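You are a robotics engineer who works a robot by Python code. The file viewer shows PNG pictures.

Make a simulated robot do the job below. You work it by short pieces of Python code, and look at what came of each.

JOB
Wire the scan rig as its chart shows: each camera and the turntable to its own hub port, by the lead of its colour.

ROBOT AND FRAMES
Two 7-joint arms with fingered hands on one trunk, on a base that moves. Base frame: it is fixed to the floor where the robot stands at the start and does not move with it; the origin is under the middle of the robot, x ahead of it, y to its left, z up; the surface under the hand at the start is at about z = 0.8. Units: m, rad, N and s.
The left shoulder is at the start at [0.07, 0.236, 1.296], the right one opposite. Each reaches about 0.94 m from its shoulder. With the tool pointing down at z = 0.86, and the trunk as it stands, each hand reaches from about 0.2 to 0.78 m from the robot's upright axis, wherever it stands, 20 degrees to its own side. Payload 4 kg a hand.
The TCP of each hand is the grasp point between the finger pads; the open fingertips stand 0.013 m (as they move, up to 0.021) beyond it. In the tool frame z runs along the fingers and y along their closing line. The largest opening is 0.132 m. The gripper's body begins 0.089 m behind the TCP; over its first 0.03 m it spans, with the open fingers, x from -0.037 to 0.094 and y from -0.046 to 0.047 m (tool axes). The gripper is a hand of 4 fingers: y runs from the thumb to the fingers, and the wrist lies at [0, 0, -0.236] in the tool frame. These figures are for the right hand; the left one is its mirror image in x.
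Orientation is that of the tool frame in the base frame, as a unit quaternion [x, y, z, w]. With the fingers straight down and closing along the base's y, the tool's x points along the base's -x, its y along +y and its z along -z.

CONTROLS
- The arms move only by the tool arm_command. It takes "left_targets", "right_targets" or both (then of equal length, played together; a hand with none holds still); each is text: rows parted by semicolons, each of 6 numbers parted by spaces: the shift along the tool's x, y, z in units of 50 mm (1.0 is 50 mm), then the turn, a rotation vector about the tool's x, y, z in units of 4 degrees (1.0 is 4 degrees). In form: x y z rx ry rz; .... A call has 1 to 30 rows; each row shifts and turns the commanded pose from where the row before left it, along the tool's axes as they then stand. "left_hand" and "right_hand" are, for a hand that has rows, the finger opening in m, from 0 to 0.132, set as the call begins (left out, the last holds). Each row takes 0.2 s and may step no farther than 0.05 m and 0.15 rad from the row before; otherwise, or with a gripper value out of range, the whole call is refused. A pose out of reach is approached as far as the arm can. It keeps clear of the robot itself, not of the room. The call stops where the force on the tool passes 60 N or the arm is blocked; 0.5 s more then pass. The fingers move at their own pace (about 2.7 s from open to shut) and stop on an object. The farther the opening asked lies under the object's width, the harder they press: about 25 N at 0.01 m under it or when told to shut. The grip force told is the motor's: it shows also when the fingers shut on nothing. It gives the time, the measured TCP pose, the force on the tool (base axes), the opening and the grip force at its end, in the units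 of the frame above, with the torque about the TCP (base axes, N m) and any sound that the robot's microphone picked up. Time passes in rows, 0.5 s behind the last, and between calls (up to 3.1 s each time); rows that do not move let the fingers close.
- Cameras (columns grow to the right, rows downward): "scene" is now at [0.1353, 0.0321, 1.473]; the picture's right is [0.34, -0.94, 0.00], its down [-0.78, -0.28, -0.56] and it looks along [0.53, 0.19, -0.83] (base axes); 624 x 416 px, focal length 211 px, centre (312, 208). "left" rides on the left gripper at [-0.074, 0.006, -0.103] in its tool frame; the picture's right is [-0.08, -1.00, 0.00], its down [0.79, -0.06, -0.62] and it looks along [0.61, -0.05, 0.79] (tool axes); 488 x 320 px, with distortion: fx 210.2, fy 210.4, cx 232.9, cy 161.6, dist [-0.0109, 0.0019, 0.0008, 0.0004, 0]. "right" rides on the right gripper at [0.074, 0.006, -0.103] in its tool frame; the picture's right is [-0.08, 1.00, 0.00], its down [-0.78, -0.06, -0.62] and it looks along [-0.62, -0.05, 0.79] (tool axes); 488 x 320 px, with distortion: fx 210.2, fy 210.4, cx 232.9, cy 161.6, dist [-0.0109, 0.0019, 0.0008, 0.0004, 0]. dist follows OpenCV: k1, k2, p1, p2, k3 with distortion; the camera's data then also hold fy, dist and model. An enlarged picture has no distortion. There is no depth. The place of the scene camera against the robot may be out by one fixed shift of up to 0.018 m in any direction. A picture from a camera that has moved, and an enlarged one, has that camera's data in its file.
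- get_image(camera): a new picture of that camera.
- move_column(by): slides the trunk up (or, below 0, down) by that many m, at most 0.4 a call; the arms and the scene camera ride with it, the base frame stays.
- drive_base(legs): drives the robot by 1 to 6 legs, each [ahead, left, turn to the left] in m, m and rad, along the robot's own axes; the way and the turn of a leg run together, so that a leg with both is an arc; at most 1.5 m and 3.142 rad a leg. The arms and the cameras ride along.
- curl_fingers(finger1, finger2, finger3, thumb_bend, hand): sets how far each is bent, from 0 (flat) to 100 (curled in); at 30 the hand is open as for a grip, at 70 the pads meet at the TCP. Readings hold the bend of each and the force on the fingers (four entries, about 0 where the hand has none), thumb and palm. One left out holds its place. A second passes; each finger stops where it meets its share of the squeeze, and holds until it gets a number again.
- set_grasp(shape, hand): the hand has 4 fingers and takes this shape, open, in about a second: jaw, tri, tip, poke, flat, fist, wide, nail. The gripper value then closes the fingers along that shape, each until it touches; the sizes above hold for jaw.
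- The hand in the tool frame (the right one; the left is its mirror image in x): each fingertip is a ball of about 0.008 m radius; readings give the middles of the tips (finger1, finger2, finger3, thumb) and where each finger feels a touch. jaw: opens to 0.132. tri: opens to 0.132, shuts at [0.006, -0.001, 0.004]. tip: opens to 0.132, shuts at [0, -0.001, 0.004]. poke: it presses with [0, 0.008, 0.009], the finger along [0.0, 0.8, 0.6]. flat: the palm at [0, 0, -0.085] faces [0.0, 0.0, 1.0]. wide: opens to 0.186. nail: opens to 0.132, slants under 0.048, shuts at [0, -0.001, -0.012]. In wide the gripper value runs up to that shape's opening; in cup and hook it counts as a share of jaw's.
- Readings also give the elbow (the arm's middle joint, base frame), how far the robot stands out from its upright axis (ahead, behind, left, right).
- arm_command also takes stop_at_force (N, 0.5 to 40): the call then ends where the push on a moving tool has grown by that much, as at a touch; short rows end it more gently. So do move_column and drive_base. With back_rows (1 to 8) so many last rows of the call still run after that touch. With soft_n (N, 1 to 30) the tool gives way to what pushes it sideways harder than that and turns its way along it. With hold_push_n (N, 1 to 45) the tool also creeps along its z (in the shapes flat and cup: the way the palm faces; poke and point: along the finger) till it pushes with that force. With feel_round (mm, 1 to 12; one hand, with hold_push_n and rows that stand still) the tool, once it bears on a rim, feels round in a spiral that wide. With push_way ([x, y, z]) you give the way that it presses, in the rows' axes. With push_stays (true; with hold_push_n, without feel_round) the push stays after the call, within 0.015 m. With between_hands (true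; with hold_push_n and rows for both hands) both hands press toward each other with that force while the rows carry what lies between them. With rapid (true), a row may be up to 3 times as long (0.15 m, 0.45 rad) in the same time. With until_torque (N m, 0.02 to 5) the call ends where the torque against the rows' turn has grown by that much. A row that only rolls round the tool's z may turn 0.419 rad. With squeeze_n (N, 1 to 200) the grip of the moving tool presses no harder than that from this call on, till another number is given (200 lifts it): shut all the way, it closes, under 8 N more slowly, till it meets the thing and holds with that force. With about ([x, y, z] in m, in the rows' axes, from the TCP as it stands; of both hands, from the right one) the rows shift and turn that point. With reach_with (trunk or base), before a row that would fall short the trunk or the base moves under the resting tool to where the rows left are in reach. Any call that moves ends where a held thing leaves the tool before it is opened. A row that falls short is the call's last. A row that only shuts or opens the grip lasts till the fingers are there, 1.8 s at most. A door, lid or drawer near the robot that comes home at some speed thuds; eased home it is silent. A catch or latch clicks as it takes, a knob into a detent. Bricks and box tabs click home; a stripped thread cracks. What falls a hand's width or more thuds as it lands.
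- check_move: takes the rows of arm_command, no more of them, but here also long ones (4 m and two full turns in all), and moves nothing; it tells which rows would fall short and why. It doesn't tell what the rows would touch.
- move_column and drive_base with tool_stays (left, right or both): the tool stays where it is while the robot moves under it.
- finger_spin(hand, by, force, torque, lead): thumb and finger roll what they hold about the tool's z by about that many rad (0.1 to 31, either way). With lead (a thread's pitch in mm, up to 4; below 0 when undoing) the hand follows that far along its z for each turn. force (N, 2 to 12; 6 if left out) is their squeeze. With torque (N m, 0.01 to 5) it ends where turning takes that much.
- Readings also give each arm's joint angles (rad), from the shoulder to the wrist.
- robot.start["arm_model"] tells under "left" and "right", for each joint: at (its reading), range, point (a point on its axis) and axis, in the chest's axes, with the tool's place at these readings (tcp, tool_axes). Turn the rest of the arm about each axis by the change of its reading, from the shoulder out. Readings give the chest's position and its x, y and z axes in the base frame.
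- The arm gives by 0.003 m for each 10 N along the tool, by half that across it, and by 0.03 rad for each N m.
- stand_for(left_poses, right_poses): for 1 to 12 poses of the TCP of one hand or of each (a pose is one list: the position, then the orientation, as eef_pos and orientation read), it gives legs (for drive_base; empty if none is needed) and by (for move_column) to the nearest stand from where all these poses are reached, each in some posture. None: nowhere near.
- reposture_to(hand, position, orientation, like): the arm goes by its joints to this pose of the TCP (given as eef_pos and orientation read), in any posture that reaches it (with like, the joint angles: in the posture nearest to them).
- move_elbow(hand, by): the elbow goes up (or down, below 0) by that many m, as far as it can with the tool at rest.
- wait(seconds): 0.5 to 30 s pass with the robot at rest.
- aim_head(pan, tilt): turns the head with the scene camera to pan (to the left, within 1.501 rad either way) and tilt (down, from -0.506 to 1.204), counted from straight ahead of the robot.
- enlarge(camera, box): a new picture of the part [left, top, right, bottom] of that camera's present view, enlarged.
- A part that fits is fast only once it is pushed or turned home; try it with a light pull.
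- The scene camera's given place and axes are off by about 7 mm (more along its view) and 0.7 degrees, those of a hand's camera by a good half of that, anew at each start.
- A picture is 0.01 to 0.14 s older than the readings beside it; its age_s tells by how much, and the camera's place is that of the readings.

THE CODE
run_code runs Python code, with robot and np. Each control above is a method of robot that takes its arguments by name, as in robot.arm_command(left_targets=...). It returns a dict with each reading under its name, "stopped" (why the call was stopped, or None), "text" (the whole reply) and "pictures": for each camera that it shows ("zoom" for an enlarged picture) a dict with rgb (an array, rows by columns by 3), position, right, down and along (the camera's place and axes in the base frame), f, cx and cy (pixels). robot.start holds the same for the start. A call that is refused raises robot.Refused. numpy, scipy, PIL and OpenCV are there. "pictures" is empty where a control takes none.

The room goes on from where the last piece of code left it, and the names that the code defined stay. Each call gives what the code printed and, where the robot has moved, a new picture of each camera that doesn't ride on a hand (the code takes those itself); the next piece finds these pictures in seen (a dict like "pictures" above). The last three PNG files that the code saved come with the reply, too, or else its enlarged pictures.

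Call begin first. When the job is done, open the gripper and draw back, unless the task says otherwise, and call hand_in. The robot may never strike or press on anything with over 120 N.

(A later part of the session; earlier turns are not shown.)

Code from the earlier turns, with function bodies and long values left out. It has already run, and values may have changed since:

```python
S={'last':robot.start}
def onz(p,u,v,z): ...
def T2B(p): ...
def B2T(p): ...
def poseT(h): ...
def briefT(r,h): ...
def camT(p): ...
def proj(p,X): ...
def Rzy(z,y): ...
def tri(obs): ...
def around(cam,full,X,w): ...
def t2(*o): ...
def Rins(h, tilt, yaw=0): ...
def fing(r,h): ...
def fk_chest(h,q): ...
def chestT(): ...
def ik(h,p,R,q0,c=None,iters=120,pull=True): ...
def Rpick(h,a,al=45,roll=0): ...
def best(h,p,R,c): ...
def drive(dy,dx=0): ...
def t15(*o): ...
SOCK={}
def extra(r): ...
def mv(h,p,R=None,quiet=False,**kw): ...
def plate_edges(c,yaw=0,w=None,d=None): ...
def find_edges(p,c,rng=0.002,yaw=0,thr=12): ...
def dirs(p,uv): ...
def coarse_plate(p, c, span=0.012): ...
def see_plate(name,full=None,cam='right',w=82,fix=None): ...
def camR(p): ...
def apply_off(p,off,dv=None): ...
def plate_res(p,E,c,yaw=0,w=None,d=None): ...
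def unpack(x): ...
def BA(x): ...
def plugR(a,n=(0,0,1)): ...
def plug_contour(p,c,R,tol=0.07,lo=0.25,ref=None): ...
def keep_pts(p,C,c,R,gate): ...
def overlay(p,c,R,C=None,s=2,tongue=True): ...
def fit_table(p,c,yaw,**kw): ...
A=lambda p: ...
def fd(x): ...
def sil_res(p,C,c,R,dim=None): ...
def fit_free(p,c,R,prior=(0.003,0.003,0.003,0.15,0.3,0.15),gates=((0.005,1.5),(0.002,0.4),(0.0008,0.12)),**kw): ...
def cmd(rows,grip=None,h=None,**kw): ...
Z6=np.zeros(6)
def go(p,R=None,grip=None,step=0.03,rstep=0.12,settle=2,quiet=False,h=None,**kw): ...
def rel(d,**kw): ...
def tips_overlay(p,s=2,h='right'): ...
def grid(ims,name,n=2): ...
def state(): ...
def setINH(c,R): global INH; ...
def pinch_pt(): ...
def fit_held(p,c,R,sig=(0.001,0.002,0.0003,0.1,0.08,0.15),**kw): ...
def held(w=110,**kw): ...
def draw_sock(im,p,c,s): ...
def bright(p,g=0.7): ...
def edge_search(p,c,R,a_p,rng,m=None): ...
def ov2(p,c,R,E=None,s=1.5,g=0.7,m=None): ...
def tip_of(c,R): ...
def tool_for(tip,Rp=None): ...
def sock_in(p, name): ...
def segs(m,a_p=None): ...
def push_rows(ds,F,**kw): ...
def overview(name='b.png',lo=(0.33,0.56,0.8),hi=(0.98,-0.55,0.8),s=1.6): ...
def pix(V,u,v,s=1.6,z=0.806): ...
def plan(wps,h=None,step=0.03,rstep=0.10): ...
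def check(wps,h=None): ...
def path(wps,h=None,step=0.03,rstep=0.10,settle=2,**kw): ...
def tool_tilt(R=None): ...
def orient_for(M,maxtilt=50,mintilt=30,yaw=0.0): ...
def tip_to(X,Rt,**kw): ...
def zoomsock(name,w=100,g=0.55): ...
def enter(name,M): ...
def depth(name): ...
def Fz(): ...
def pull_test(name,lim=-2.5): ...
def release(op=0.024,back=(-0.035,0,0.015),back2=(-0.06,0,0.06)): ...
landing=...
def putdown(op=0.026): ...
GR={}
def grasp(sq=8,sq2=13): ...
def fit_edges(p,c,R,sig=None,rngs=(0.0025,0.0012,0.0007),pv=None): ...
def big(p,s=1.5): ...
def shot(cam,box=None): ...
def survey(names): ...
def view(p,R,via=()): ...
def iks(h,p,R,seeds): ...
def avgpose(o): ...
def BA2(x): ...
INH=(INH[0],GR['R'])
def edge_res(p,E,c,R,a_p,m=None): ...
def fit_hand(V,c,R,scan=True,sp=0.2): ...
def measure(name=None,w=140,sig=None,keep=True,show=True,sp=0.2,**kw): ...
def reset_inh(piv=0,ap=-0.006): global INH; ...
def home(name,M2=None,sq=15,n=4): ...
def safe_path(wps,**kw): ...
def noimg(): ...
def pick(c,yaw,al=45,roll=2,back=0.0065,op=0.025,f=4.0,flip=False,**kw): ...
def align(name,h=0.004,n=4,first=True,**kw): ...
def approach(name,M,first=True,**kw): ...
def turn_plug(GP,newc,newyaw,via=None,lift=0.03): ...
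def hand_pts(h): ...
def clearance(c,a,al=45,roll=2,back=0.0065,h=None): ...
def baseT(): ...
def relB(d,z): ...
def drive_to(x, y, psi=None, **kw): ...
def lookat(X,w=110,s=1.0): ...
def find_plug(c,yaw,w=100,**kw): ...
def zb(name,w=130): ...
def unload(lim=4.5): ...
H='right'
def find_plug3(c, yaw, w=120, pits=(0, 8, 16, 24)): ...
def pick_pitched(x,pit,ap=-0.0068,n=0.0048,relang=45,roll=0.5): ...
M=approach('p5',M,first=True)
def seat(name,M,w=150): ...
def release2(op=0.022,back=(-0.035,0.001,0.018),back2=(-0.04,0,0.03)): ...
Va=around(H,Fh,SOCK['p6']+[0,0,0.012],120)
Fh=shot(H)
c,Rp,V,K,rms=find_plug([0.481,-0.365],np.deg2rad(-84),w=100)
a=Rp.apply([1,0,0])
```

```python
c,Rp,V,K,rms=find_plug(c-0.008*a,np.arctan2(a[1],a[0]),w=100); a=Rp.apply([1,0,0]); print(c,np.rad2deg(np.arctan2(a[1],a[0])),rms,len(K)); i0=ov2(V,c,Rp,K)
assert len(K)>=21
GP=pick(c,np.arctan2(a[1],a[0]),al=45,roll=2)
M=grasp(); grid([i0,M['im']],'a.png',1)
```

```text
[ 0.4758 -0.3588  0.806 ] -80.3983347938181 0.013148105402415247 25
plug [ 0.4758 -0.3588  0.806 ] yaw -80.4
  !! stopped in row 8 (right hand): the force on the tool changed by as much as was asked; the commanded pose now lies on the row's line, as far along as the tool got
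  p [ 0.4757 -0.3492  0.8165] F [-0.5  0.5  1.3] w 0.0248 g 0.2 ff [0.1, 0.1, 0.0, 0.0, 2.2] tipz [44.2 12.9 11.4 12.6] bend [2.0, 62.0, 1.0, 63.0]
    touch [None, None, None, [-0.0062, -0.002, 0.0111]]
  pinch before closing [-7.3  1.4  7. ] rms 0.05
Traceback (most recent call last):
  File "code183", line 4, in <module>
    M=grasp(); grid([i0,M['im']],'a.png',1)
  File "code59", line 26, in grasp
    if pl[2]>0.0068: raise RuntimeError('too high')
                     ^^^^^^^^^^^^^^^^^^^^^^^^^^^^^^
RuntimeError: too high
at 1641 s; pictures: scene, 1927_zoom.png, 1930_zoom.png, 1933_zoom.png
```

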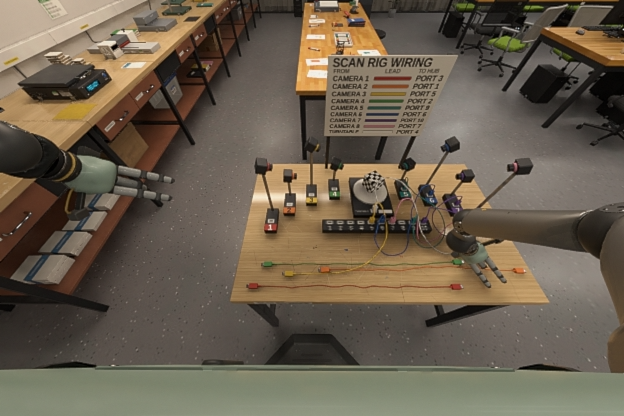

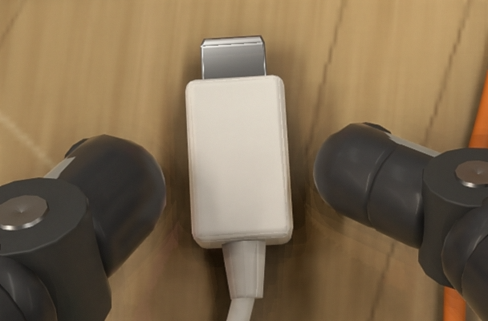

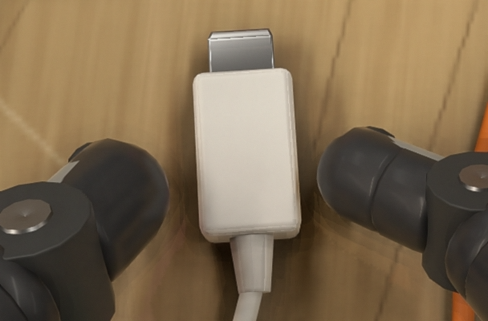

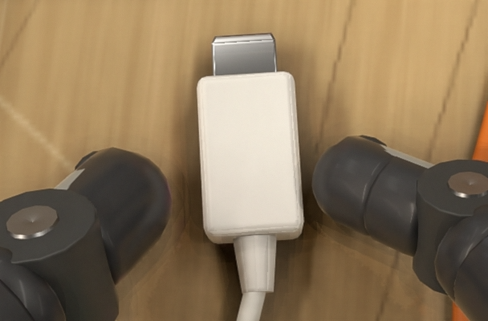

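```python
l=GP[1].apply([0,1,0]); rel(-0.001*l+[0,0,-0.0015],step=0.001,settle=3,quiet=True); state()
M=grasp(); grid([M['im']],'a.png',1)
```

```text
p [ 0.4752 -0.3494  0.8163] F [ 0.7 -0.7  4.5] w 0.0251 g 0.0 ff [0.1, 0.0, 0.0, 0.0, 4.6] tipz [43.7 12.6 10.8 12.5] bend [2.0, 62.0, 1.0, 63.0]
    touch [None, None, None, [-0.0054, -0.0023, 0.0103]]
  pinch before closing [-7.3  0.8  6.8] rms 0.04
  p [ 0.4731 -0.3491  0.8152] F [-1.5  0.3  5. ] w 0.0125 g 7.4 ff [0.1, 7.6, 3.8, 0.1, 9.0] tipz [33.  12.   5.6 11.4] bend [21.0, 66.0, 13.0, 66.0]
    touch [None, [-0.0002, -0.0047, 0.0007], [-0.0047, 0.0001, 0.0044], [-0.001, 0.0057, 0.0017]]
  p [ 0.4752 -0.3494  0.834 ] F [-0.1  0.5 -0.6] w 0.0116 g 6.2 ff [0.1, 5.5, 0.0, 0.0, 5.6] tipz [49.6 30.8 18.5 30.4] bend [24.0, 66.0, 26.0, 66.0]
    touch [None, [-0.0007, -0.0046, 0.0006], None, [0.0001, 0.0079, 0.0006]]
  pinch [-8.3 -1.   6.8] pivot [ 0.  0. -1.] tilt [-75.7 -64.7  75.3] inl 19/19 m5.1
  rel. table [ 0.   0.3 -0.9]
at 1647 s; pictures: scene, a.png
```

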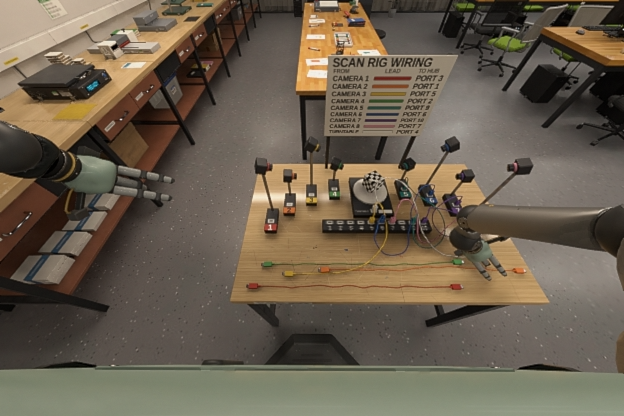

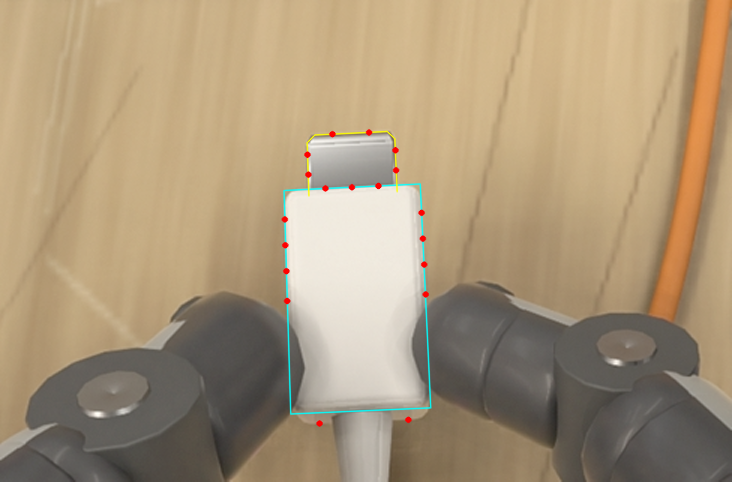

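```python
putdown(); 
GP=pick(GP[0],np.deg2rad(-80.4),al=44,roll=0.8,op=0.024,f=5)
rel([0,0,-0.001],step=0.001,settle=3,quiet=True); state()
M=grasp(); grid([M['im']],'a.png',1)
```

```text
!! stopped in row 5 (right hand): the force on the tool changed by as much as was asked; the commanded pose now lies on the row's line, as far along as the tool got
plug [ 0.4741 -0.362   0.806 ] yaw -86.3
  !! stopped in row 9 (right hand): the force on the tool changed by as much as was asked; the commanded pose now lies on the row's line, as far along as the tool got
  p [ 0.4739 -0.352   0.8147] F [ 0.2 -0.6  1. ] w 0.0247 g 0.1 ff [0.0, 0.0, 0.0, 0.0, 0.7] tipz [39.7 11.   7.  12.1] bend [0.0, 63.0, 1.0, 62.0]
    touch [None, None, None, [-0.0066, -0.0008, 0.012]]
  p [ 0.4742 -0.352   0.8145] F [0.3 0.6 4.2] w 0.0243 g 0.2 ff [0.0, 0.0, 0.0, 0.0, 3.8] tipz [39.  10.7  6.2 11.7] bend [0.0, 63.0, 1.0, 63.0]
    touch [None, None, None, [-0.0057, -0.0031, 0.0106]]
  pinch before closing [-7.7  1.   4.9] rms 0.04
  p [ 0.4724 -0.3511  0.8152] F [-1.9  0.7  5. ] w 0.0144 g 7.9 ff [0.0, 7.5, 3.9, 0.0, 8.5] tipz [32.5 11.4  6.  11.8] bend [17.0, 67.0, 8.0, 65.0]
    touch [None, [0.0, -0.0062, -0.0004], [-0.0041, 0.0004, 0.0039], [-0.001, 0.0066, 0.0014]]
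  p [ 0.474  -0.3516  0.8331] F [ 0.7  0.1 -0.4] w 0.013 g 5.5 ff [0.0, 5.8, 0.0, 0.1, 5.8] tipz [50.  29.2 15.3 28.5] bend [14.0, 66.0, 25.0, 66.0]
    touch [None, [0.0004, -0.0048, -0.0002], None, [0.0012, 0.0075, -0.0013]]
  pinch [-8.7 -1.1  4.9] pivot [ 0.  4. -2.] tilt [-72.6 -65.4  67.8] inl 19/19 m0.7
  rel. table [ 0.1  4.  -1.6]
at 1661 s; pictures: scene, a.png
```

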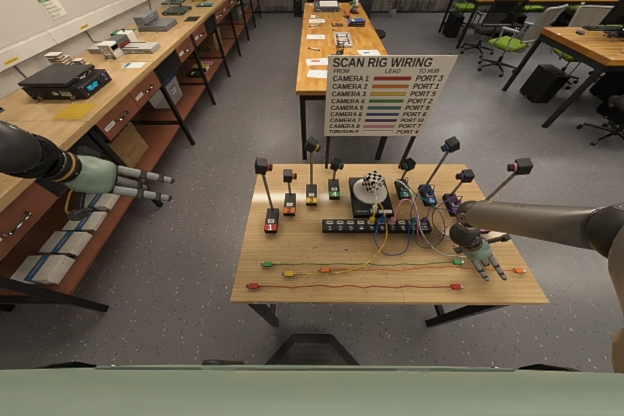

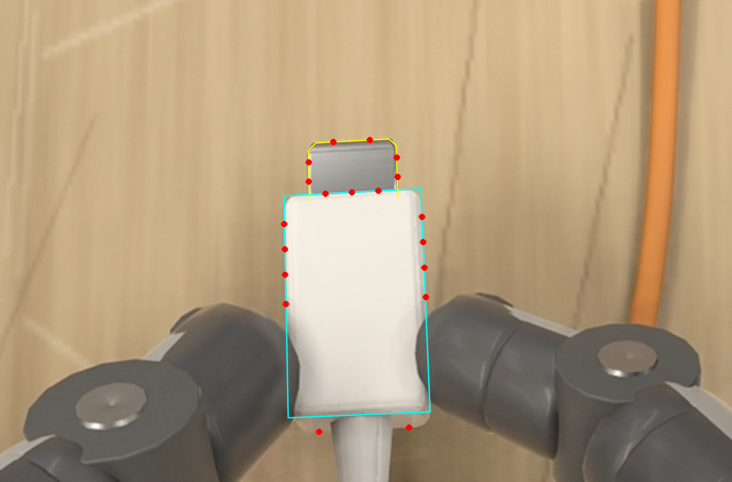

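```python
safe_path([((0.46,-0.34,0.90),poseT(H)[1]),((0.40,-0.32,0.98),Rpick(H,[-0.2,-1,0],20,0)),((0.35,-0.30,1.0),Rpick(H,[-0.6,-0.8,0],5,0))],step=0.012,rstep=0.08); state()
OV=overview(); noimg()
```

```text
t 1666.2 right T [ 0.3522 -0.3006  1.0007] y [-0.801  0.599  0.007] z [-0.061 -0.069 -0.996] F [ 0.1  0.1 -0.3] w 0.013 g 5.5 stop None
   q [1.522, 1.618, -1.782, 1.82, -1.388, -0.117, -0.724] elbow [ 0.1  -0.32  1.39]
  p [ 0.3522 -0.3006  1.0007] F [ 0.1  0.1 -0.3] w 0.013 g 5.5 ff [0.0, 5.7, 0.1, 0.1, 5.8] tipz [203.9 195.2 195.7 195.2] bend [14.0, 66.0, 25.0, 66.0]
    touch [None, [-0.0004, -0.0047, -0.0004], None, [0.0007, 0.0087, -0.0005]]
at 1666 s; pictures: scene, b.png, a.png
```

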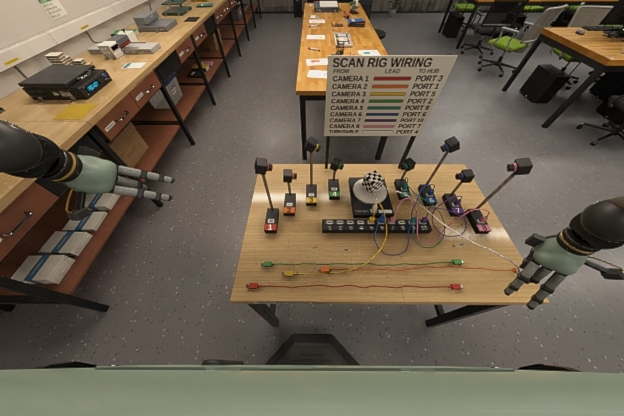

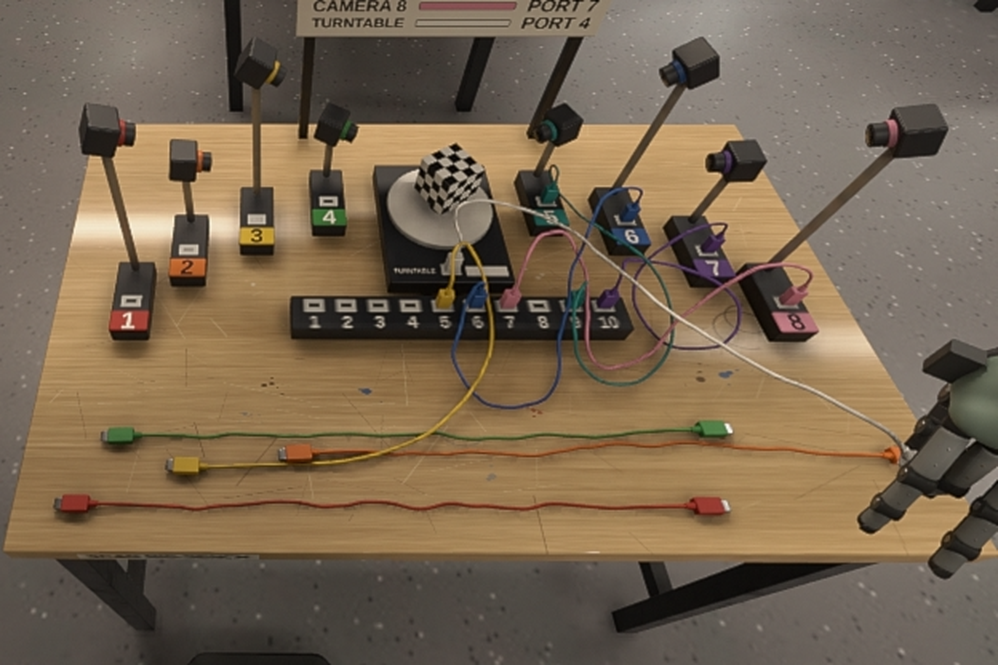

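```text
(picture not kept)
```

```python
print(pix(OV,182,465))
safe_path([((0.44,-0.33,1.0),Rpick(H,[-0.6,-0.8,0],0,0))],step=0.012); SAVE=(INH,dict(GR))
drive_to(0.01,-0.19,psi=0.0,tool_stays='right'); state()
H='left'
safe_path([((0.44,0.30,1.03),Rpick(H,[0,1,0],15,0)),((0.405,0.355,0.90),Rpick(H,[0,1,0],45,0.5))])
Fh=shot(H); c,Rp,V,K,rms=find_plug([0.405,0.378],np.pi/2,w=100); a=Rp.apply([1,0,0]); print(c,np.rad2deg(np.arctan2(a[1],a[0])),rms,len(K))
grid([ov2(V,c,Rp,K),landing(Fh,c,Rp)],'a.png',1)
```

```text
[0.4057 0.3609 0.806 ]
t 1668.4 right T [ 0.4375 -0.3308  1.0004] y [-0.8    0.6   -0.001] z [ 0.003  0.003 -1.   ] F [-0.3 -0.6 -0.8] w 0.013 g 5.5 stop None
   q [1.497, 1.433, -1.74, 1.456, -1.325, 0.019, -0.899] elbow [ 0.16 -0.3   1.38]
base (array([ 0.0138, -0.1953]), 0.0020000000000000018) None [0.525, 0.288, 0.652, 0.481]
  p [ 0.4365 -0.3349  1.0006] F [ 0.2 -0.1 -0.2] w 0.013 g 5.5 ff [0.1, 5.8, 0.1, 0.1, 5.7] tipz [200.8 194.7 196.4 196.9] bend [14.0, 66.0, 26.0, 66.0]
    touch [None, [-0.001, -0.006, -0.0005], None, [0.0002, 0.0075, 0.001]]
t 1684.2 left T [0.4036 0.3566 0.9007] y [-1.    -0.002  0.012] z [-0.01   0.706 -0.708] F [ 0.5 -0.7 -0.4] w 0.0251 g 0.1 stop None
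   q [1.438, 0.881, -2.327, 1.684, -1.4, -0.668, -0.517] elbow [0.31 0.29 1.34]
[0.4045 0.3584 0.806 ] 91.7442337231585 0.062172531415183654 7
at 1684 s; pictures: scene, a.png
```

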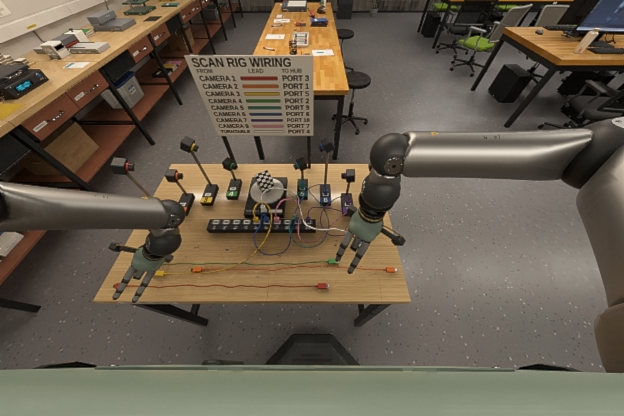

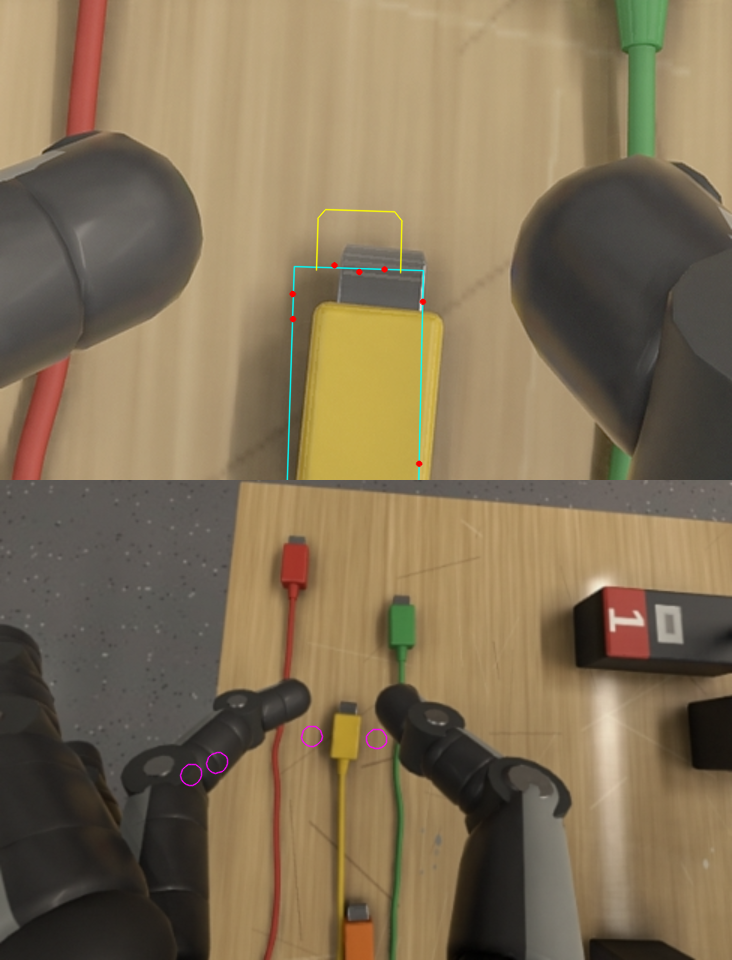

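```python
c0=onz(Fh,345/1.5,(736-480)/1.5,0.812); c,Rp,V,K,rms=find_plug(c0,np.deg2rad(90),w=100); a=Rp.apply([1,0,0]); print(c,np.rad2deg(np.arctan2(a[1],a[0])),rms,len(K)); i0=ov2(V,c,Rp,K)
assert len(K)>=19
GP=pick(c,np.arctan2(a[1],a[0]),al=45,roll=0.8,op=0.024)
M=grasp(); grid([i0,M['im']],'a.png',1)
```

```text
[0.4066 0.3532 0.806 ] 87.7429811647307 0.05232484431250996 25
plug [0.4066 0.3532 0.806 ] yaw 87.7
  p [0.4076 0.3449 0.8149] F [-0.3 -0.1  2.6] w 0.0244 g 0.1 ff [0.1, 0.0, 0.1, 0.0, 3.0] tipz [41.9 11.   8.3 11.8] bend [1.0, 62.0, 1.0, 63.0]
    touch [None, None, None, [0.0054, -0.0022, 0.0104]]
  pinch before closing [-6.1 -0.4  5.4] rms 0.03
  p [0.4054 0.3448 0.8142] F [-2.5 -0.1  4.5] w 0.0144 g 7.8 ff [0.0, 7.1, 3.4, 0.0, 9.6] tipz [30.6 10.3  3.  10.9] bend [21.0, 67.0, 11.0, 65.0]
    touch [None, [0.0002, -0.0043, 0.0003], [0.0031, -0.0056, 0.0033], [0.002, 0.0042, 0.0027]]
  p [0.4088 0.3434 0.8336] F [ 0.8 -0.  -0.6] w 0.0123 g 5.9 ff [0.1, 5.8, 0.1, 0.0, 5.9] tipz [48.3 29.6 15.1 29.8] bend [25.0, 66.0, 25.0, 66.0]
    touch [None, [0.0006, -0.0066, -0.0007], None, [-0.0007, 0.0064, 0.0004]]
  pinch [-6.  -0.4  5.8] pivot [ 0. -1.  0.] tilt [ 70.5 -68.6 -71.5] inl 17/17 m2.4
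  rel. table [-0.1 -0.7  0.1]
at 1696 s; pictures: scene, a.png
```

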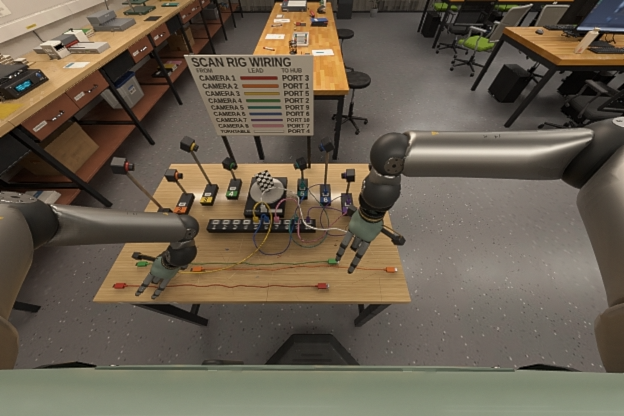

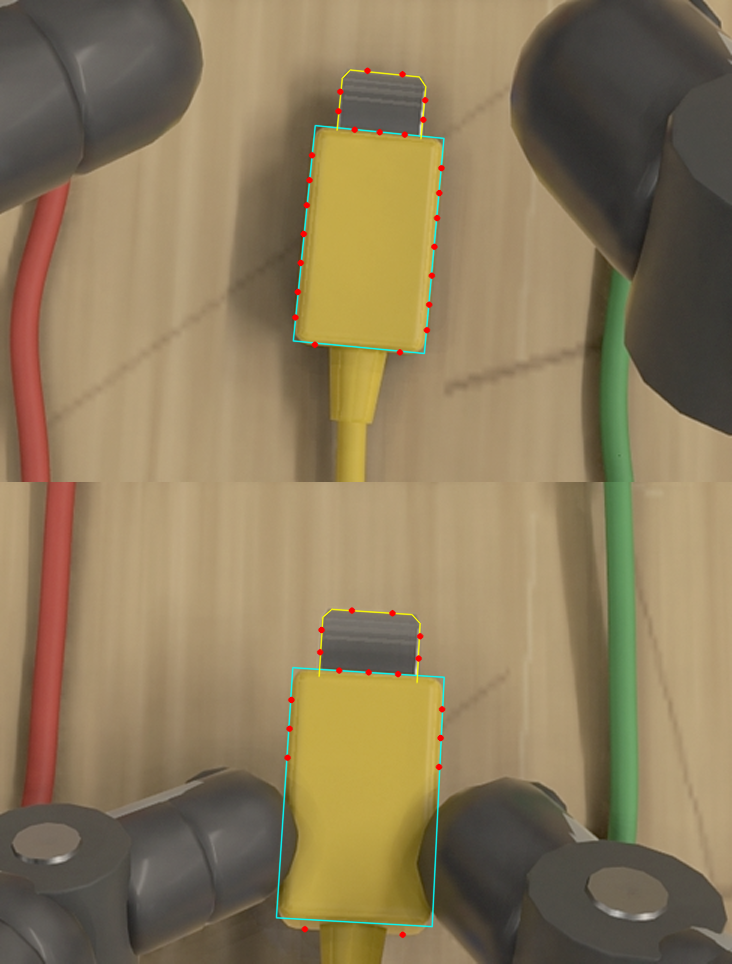

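```python
safe_path([((0.41,0.33,0.90),poseT(H)[1]),((0.44,0.22,1.05),Rpick(H,[-0.3,0.95,0],10,0)),((0.50,0.08,1.20),Rins(H,20)),((0.54,0.06,1.33),Rins(H,30))],step=0.015,rstep=0.08); state()
V0=lookat((0.58,0.03,0.92),130); Fh=shot(H); grid([big(V0,1.2),big(Fh,1.56)],'a.png',1)
```

```text
t 1706.2 left T [0.5363 0.0616 1.3299] y [-0.002 -1.    -0.   ] z [ 0.497 -0.001 -0.868] F [0.2 0.6 0. ] w 0.0123 g 5.3 stop None
   q [2.559, 0.918, -2.035, 2.19, -1.337, 0.175, 1.225] elbow [0.22 0.3  1.58]
  p [0.5363 0.0616 1.3299] F [0.2 0.6 0. ] w 0.0123 g 5.3 ff [0.1, 5.7, 0.0, 0.1, 5.8] tipz [514.6 524.6 537.9 526.1] bend [25.0, 66.0, 25.0, 66.0]
    touch [None, [-0.0004, -0.0062, -0.0005], None, [0.0006, 0.0071, 0.0]]
at 1707 s; pictures: scene, a.png
```

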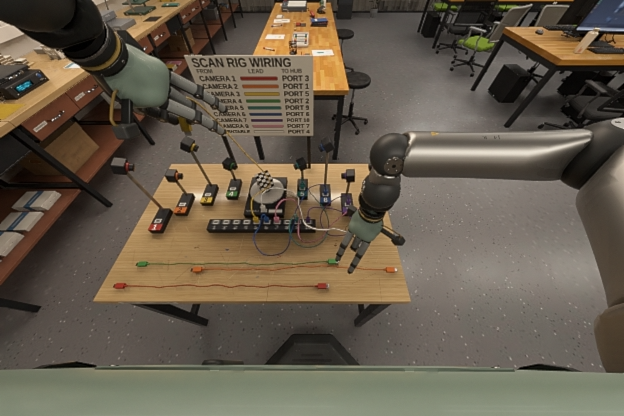

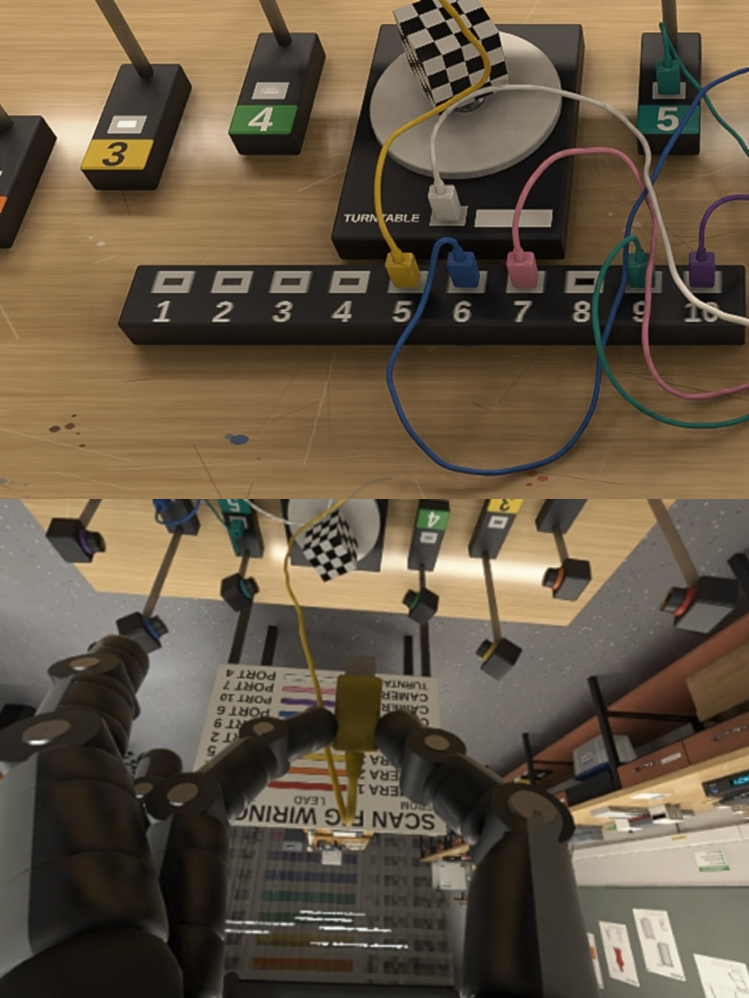

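```python
safe_path([((0.60,0.16,1.28),Rins(H,35))],step=0.015,rstep=0.08)
drive_to(0.015,0.03,psi=0.0,tool_stays='both'); state(); print(poseT('right')[0],S['last']['right_width'])
safe_path([((0.66,0.27,1.15),Rins(H,42)),((0.70,0.285,1.03),Rins(H,47))],step=0.015,rstep=0.08); state()
V0=lookat((0.68,0.15,0.9),130); Fh=shot(H); grid([big(V0,1.2),big(Fh,1.56)],'a.png',1)
```

```text
t 1710.3 left T [0.6018 0.1597 1.2807] y [ 0.003 -1.     0.   ] z [ 0.582  0.002 -0.813] F [ 0.  -0.3  1. ] w 0.0123 g 6.2 stop None
   q [2.445, 1.138, -2.157, 2.046, -1.206, -0.066, 0.864] elbow [0.2  0.34 1.51]
base (array([0.011 , 0.0314]), 0.0050000000000000044) None [0.62, 0.288, 0.462, 0.627]
  p [0.5994 0.1598 1.2824] F [-0.1  0.3 -0.4] w 0.012 g 5.8 ff [0.0, 5.7, 0.0, 0.1, 5.7] tipz [465.3 477.  492.  479.8] bend [27.0, 65.0, 26.0, 66.0]
    touch [None, [0.0004, -0.0053, -0.0006], None, [-0.0001, 0.0081, 0.0002]]
[ 0.4383 -0.3349  1.0008] 0.0128
t 1721.3 left T [0.7005 0.2875 1.0292] y [-0.001 -1.     0.004] z [ 0.734 -0.003 -0.679] F [-0.6  0.2 -0.5] w 0.0125 g 6.1 stop None
   q [1.656, 0.831, -2.161, 1.792, -0.438, -0.668, 0.696] elbow [0.33 0.51 1.4 ]
  p [0.7005 0.2875 1.0292] F [-0.6  0.2 -0.5] w 0.0125 g 6.1 ff [0.1, 6.4, 0.1, 0.0, 6.5] tipz [209.6 224.7 243.4 226.2] bend [27.0, 66.0, 26.0, 66.0]
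    touch [None, [0.0005, -0.0062, -0.0008], None, [0.0007, 0.0066, 0.0013]]
at 1721 s; pictures: scene, a.png
```

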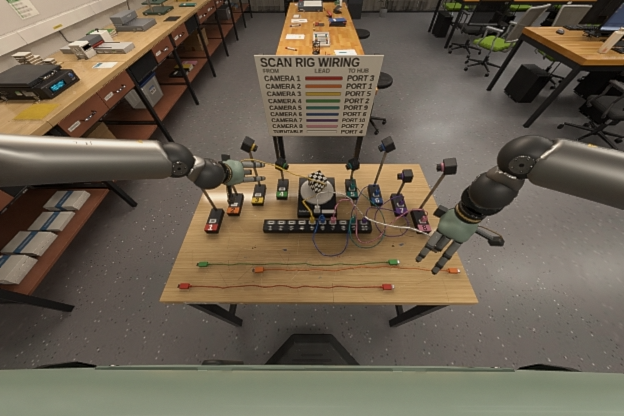

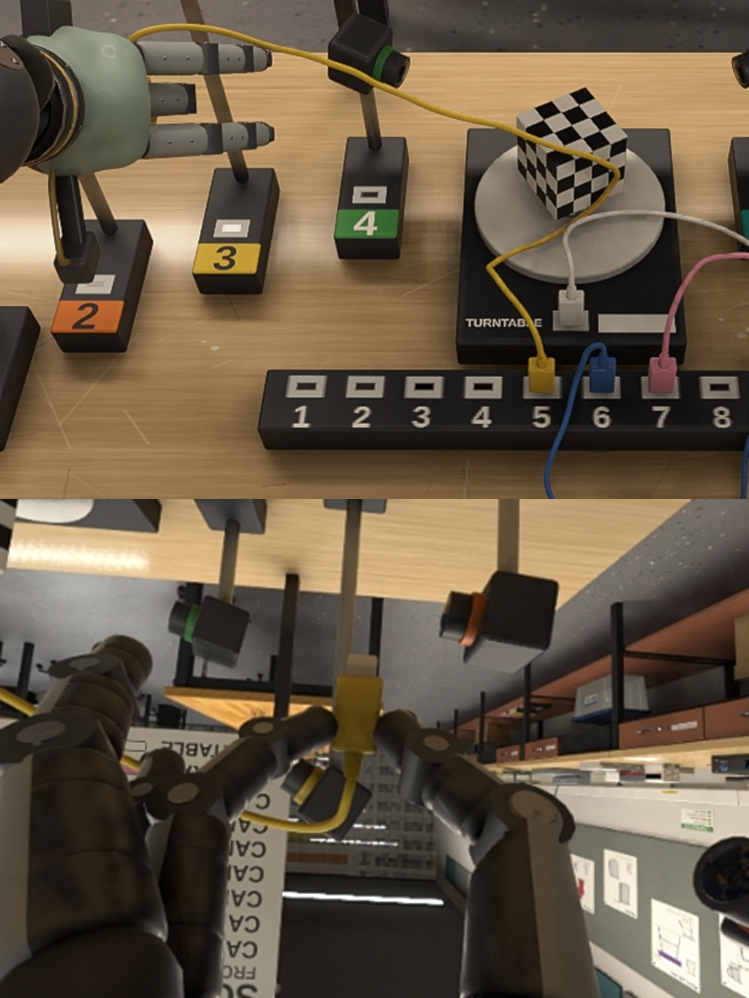

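```python
safe_path([((0.69,0.275,0.92),Rins(H,47)),((0.735,0.274,0.895),Rins(H,47))],step=0.01,stop_at_force=4); state()
M=measure('c3',sp=0.1); V1=lookat((0.70,0.15,0.88),130)
grid([M['im'],big(M['full']),big(V1,1.2)],'a.png',2)
```

```text
t 1728.4 left T [0.7357 0.2729 0.8931] y [-0.    -1.    -0.003] z [ 0.728  0.002 -0.685] F [ 0.3  0.  -0.5] w 0.0125 g 5.7 stop None
   q [1.307, 0.627, -2.105, 1.374, -0.169, -0.602, 0.522] elbow [0.37 0.45 1.3 ]
  p [0.7357 0.2729 0.8931] F [ 0.3  0.  -0.5] w 0.0125 g 5.7 ff [0.0, 6.6, 0.1, 0.1, 6.5] tipz [ 73.1  88.4 106.5  90.2] bend [27.0, 66.0, 26.0, 66.0]
    touch [None, [0.0, -0.0062, -0.0007], None, [0.0006, 0.0072, 0.0014]]
  pinch [-5.9 -0.7  6.2] pivot [-1. -7. -2.] tilt [-2.1 -4.9 -2.2] inl 14/17 m1.0 tip-sock [-15.7  -1.4  29.1] (plate n0 off [0. 0. 0.])
at 1728 s; pictures: scene, a.png
```

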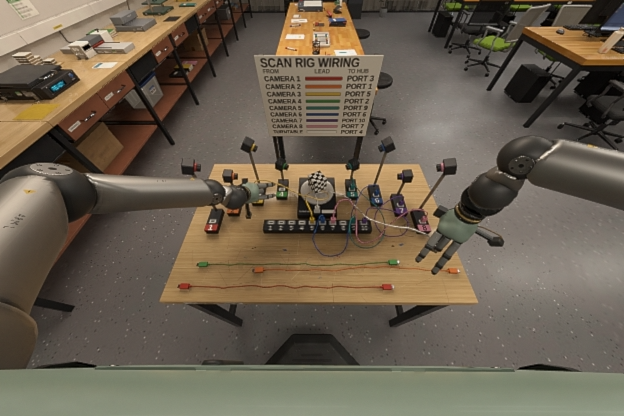

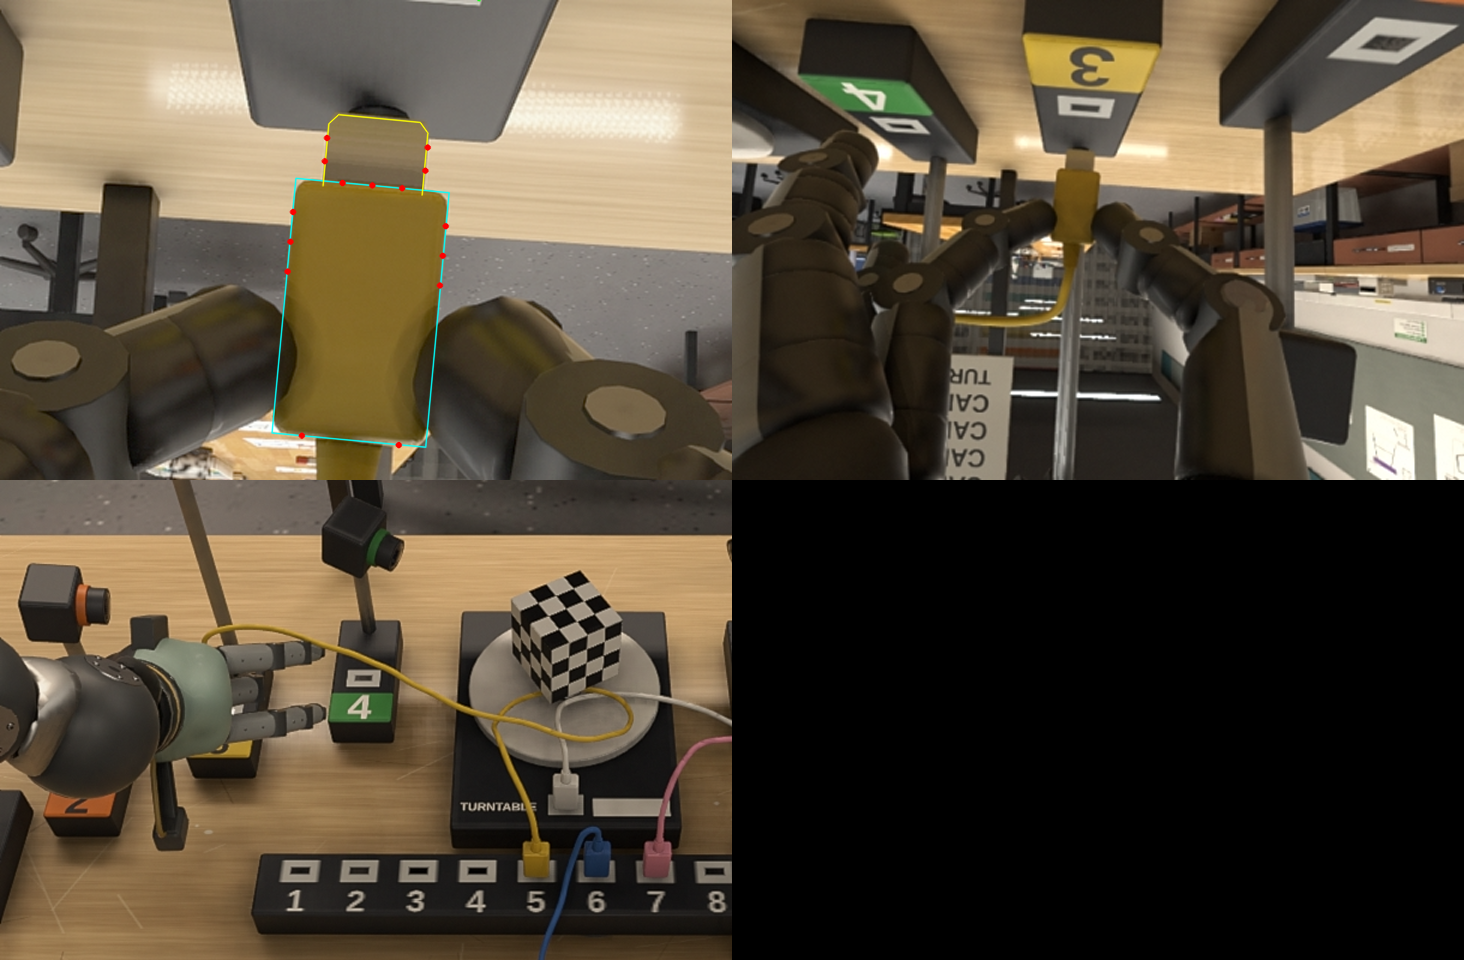

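```python
safe_path([((0.69,0.275,0.92),Rins(H,47)),((0.63,0.28,0.96),Rins(H,40))],step=0.012,stop_at_force=4)
safe_path([((0.55,0.36,1.0),Rins(H,20)),((0.52,0.47,1.0),Rpick(H,[-0.6,0.8,0],0,0))],step=0.012,rstep=0.08); state()
V1=lookat((0.62,0.2,0.88),190); grid([big(V1,1.5)],'a.png',1)
```

```text
t 1734.3 left T [0.6303 0.281  0.9624] y [ 0.002 -1.     0.002] z [ 0.643  0.    -0.766] F [-0.8 -0.2  0.4] w 0.0125 g 5.6 stop None
   q [1.447, 0.892, -2.037, 1.868, -0.497, -0.747, 0.658] elbow [0.32 0.52 1.35]
t 1739.7 left T [0.5183 0.4698 0.9968] y [-0.799 -0.601  0.001] z [-0.002  0.001 -1.   ] F [ 0.4 -0.2 -0.3] w 0.0125 g 6.1 stop None
   q [1.78, 1.077, -2.147, 1.621, -1.175, 0.077, -0.4] elbow [0.27 0.56 1.42]
  p [0.5183 0.4698 0.9968] F [ 0.4 -0.2 -0.3] w 0.0125 g 6.1 ff [0.0, 6.0, 0.1, 0.0, 5.8] tipz [192.8 190.6 193.1 192.8] bend [26.0, 66.0, 26.0, 66.0]
    touch [None, [0.0004, -0.0065, -0.001], None, [-0.0007, 0.0069, 0.0008]]
at 1740 s; pictures: scene, a.png
```

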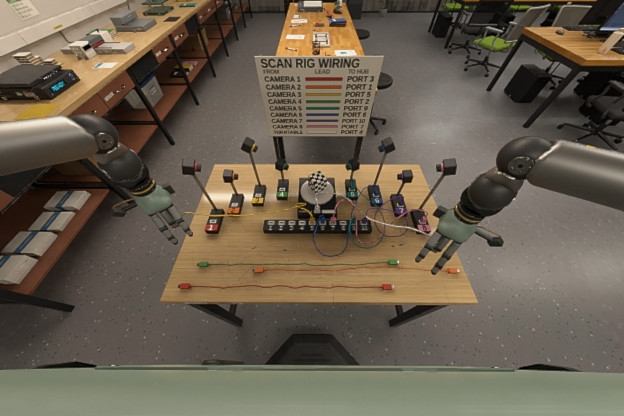

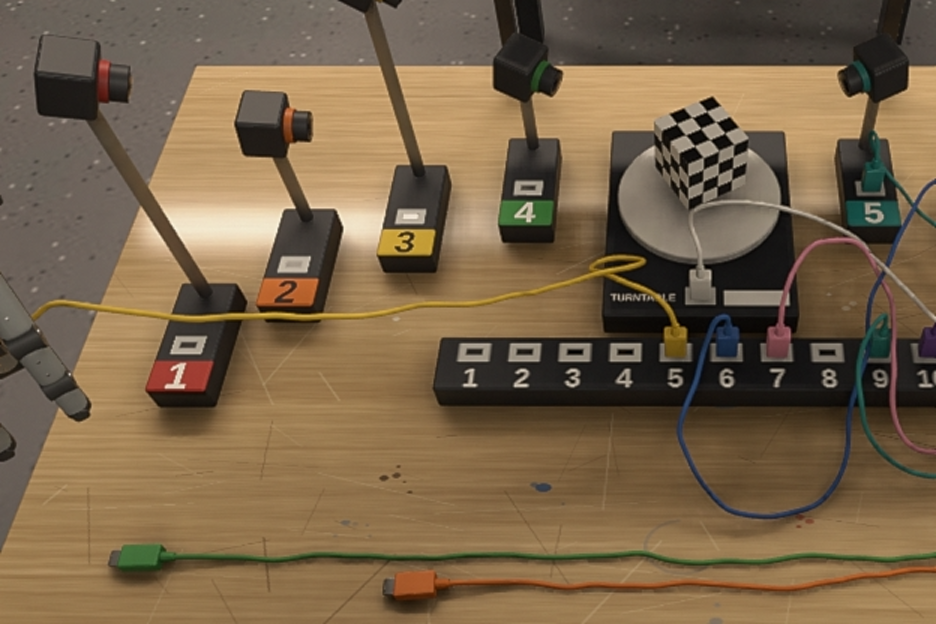

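```python
ay=np.array([np.cos(np.deg2rad(108)),np.sin(np.deg2rad(108)),0]); Ry=Rpick(H,ay,22,2)
print(clearance([0.535,0.37,0.806],ay,al=22))
safe_path([((0.60,0.35,0.96),Rpick(H,ay,10,2)),((0.60,0.31,0.89),Ry),((0.56,0.345,0.86),Ry),((0.535,0.365,0.84),Ry)],step=0.01,rstep=0.08,stop_at_force=4); state()
V1=lookat((0.62,0.2,0.86),150); grid([big(V1,1.5)],'a.png',1)
```

```text
(np.float64(0.0357), 'th', 'c1')
t 1753.9 left T [0.5367 0.3666 0.8425] y [-0.951 -0.309  0.031] z [-0.143  0.35  -0.926] F [-0.4 -0.3  0.3] w 0.0124 g 6.0 stop None
   q [1.421, 0.389, -2.283, 1.176, -1.166, 0.019, -0.403] elbow [0.41 0.38 1.32]
  p [0.5367 0.3666 0.8425] F [-0.4 -0.3  0.3] w 0.0124 g 6.0 ff [0.0, 6.0, 0.0, 0.0, 5.9] tipz [49.8 37.3 32.9 38.3] bend [26.0, 66.0, 26.0, 66.0]
    touch [None, [-0.0001, -0.0065, -0.001], None, [0.0001, 0.0071, -0.0001]]
at 1754 s; pictures: scene, a.png
```

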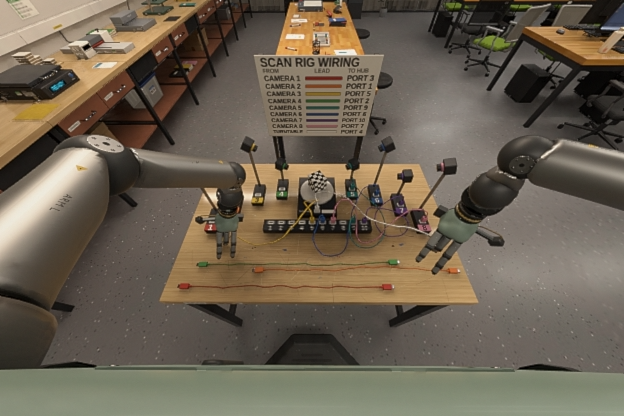

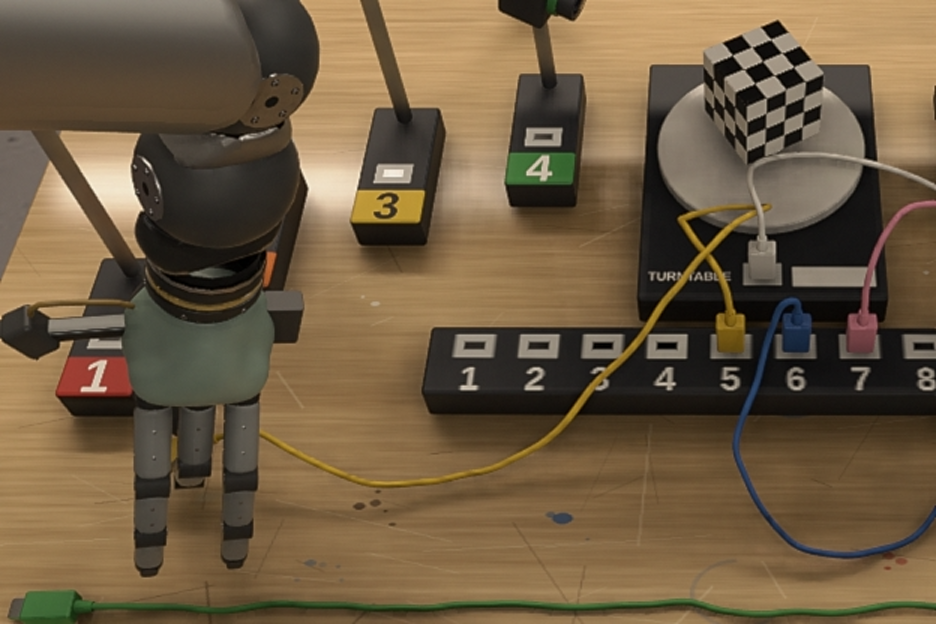

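```python
safe_path([((0.54,0.37,0.95),Rpick(H,ay,10,2)),((0.58,0.38,1.08),Rins(H,20)),((0.70,0.36,1.10),Rins(H,45))],step=0.012,rstep=0.08); state()
SAVE_L=(INH,dict(GR))
drive_to(0.01,0.16,psi=0.0,tool_stays='both'); state()
H='right'; INH=SAVE[0]; GR.update(SAVE[1]); state()
V1=lookat((0.62,0.1,0.88),170); grid([big(V1,1.5)],'a.png',1)
```

```text
t 1762.4 left T [0.6999 0.3609 1.1007] y [ 0.004 -1.     0.003] z [ 0.705  0.001 -0.709] F [ 0.  -0.7  0.3] w 0.0124 g 6.0 stop None
   q [1.677, 1.063, -1.918, 1.826, -0.672, -0.513, 0.576] elbow [0.28 0.56 1.4 ]
  p [0.6999 0.3609 1.1007] F [ 0.  -0.7  0.3] w 0.0124 g 6.0 ff [0.1, 6.0, 0.0, 0.1, 5.9] tipz [281.6 296.  314.  297.6] bend [26.0, 66.0, 26.0, 66.0]
    touch [None, [0.0006, -0.0069, -0.0012], None, [0.0007, 0.0066, 0.0002]]
base (array([0.0137, 0.1586]), -0.0020000000000000018) None [0.719, 0.288, 0.531, 0.64]
  p [0.7008 0.3585 1.0987] F [ 0.3  0.2 -0.6] w 0.0135 g 6.1 ff [0.1, 6.2, 0.1, 0.0, 6.1] tipz [279.5 294.  312.  296.2] bend [26.0, 65.0, 26.0, 66.0]
    touch [None, [0.0005, -0.005, -0.0004], None, [0.0, 0.007, 0.0005]]
  p [ 0.4378 -0.3348  0.9994] F [-0.   0.7 -1.3] w 0.014 g 5.6 ff [0.0, 5.6, 0.0, 0.0, 5.5] tipz [200.  194.5 195.7 196.5] bend [14.0, 67.0, 26.0, 65.0]
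    touch [None, [0.0007, -0.0067, 0.0001], None, [-0.0009, 0.0063, 0.0022]]
at 1766 s; pictures: scene, a.png
```

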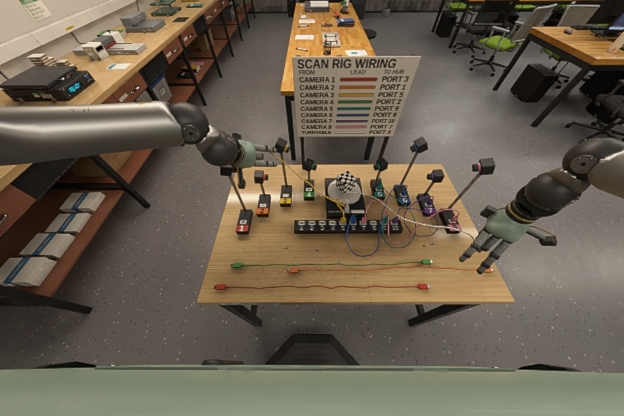

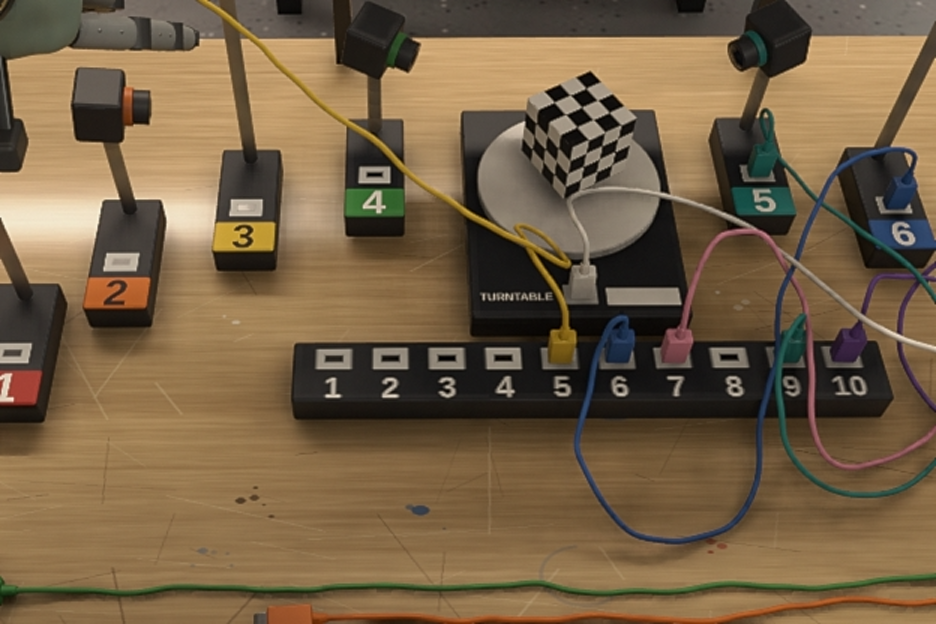

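```python
safe_path([((0.42,-0.15,0.97),Rins(H,8)),((0.44,0.02,0.97),Rins(H,25)),((0.52,0.073,0.955),Rins(H,42))],step=0.012,rstep=0.08); state()
V0=lookat((0.58,0.0,0.88),150); F0=shot(H)
grid([big(V0,1.2),big(F0,1.56)],'a.png',1)
```

```text
t 1775.1 right T [0.5223 0.0732 0.9543] y [-0.001  1.     0.001] z [ 0.67   0.001 -0.742] F [ 0.8 -0.2 -0.1] w 0.0131 g 6.2 stop None
   q [1.398, 0.37, -2.051, 2.012, -1.175, -1.11, 1.627] elbow [ 0.41 -0.17  1.33]
  p [0.5223 0.0732 0.9543] F [ 0.8 -0.2 -0.1] w 0.0131 g 6.2 ff [0.1, 5.5, 0.0, 0.0, 5.6] tipz [139.4 150.9 166.5 150.9] bend [14.0, 66.0, 26.0, 65.0]
    touch [None, [0.0005, -0.0057, 0.0011], None, [0.0006, 0.0091, -0.0003]]
at 1775 s; pictures: scene, a.png
```

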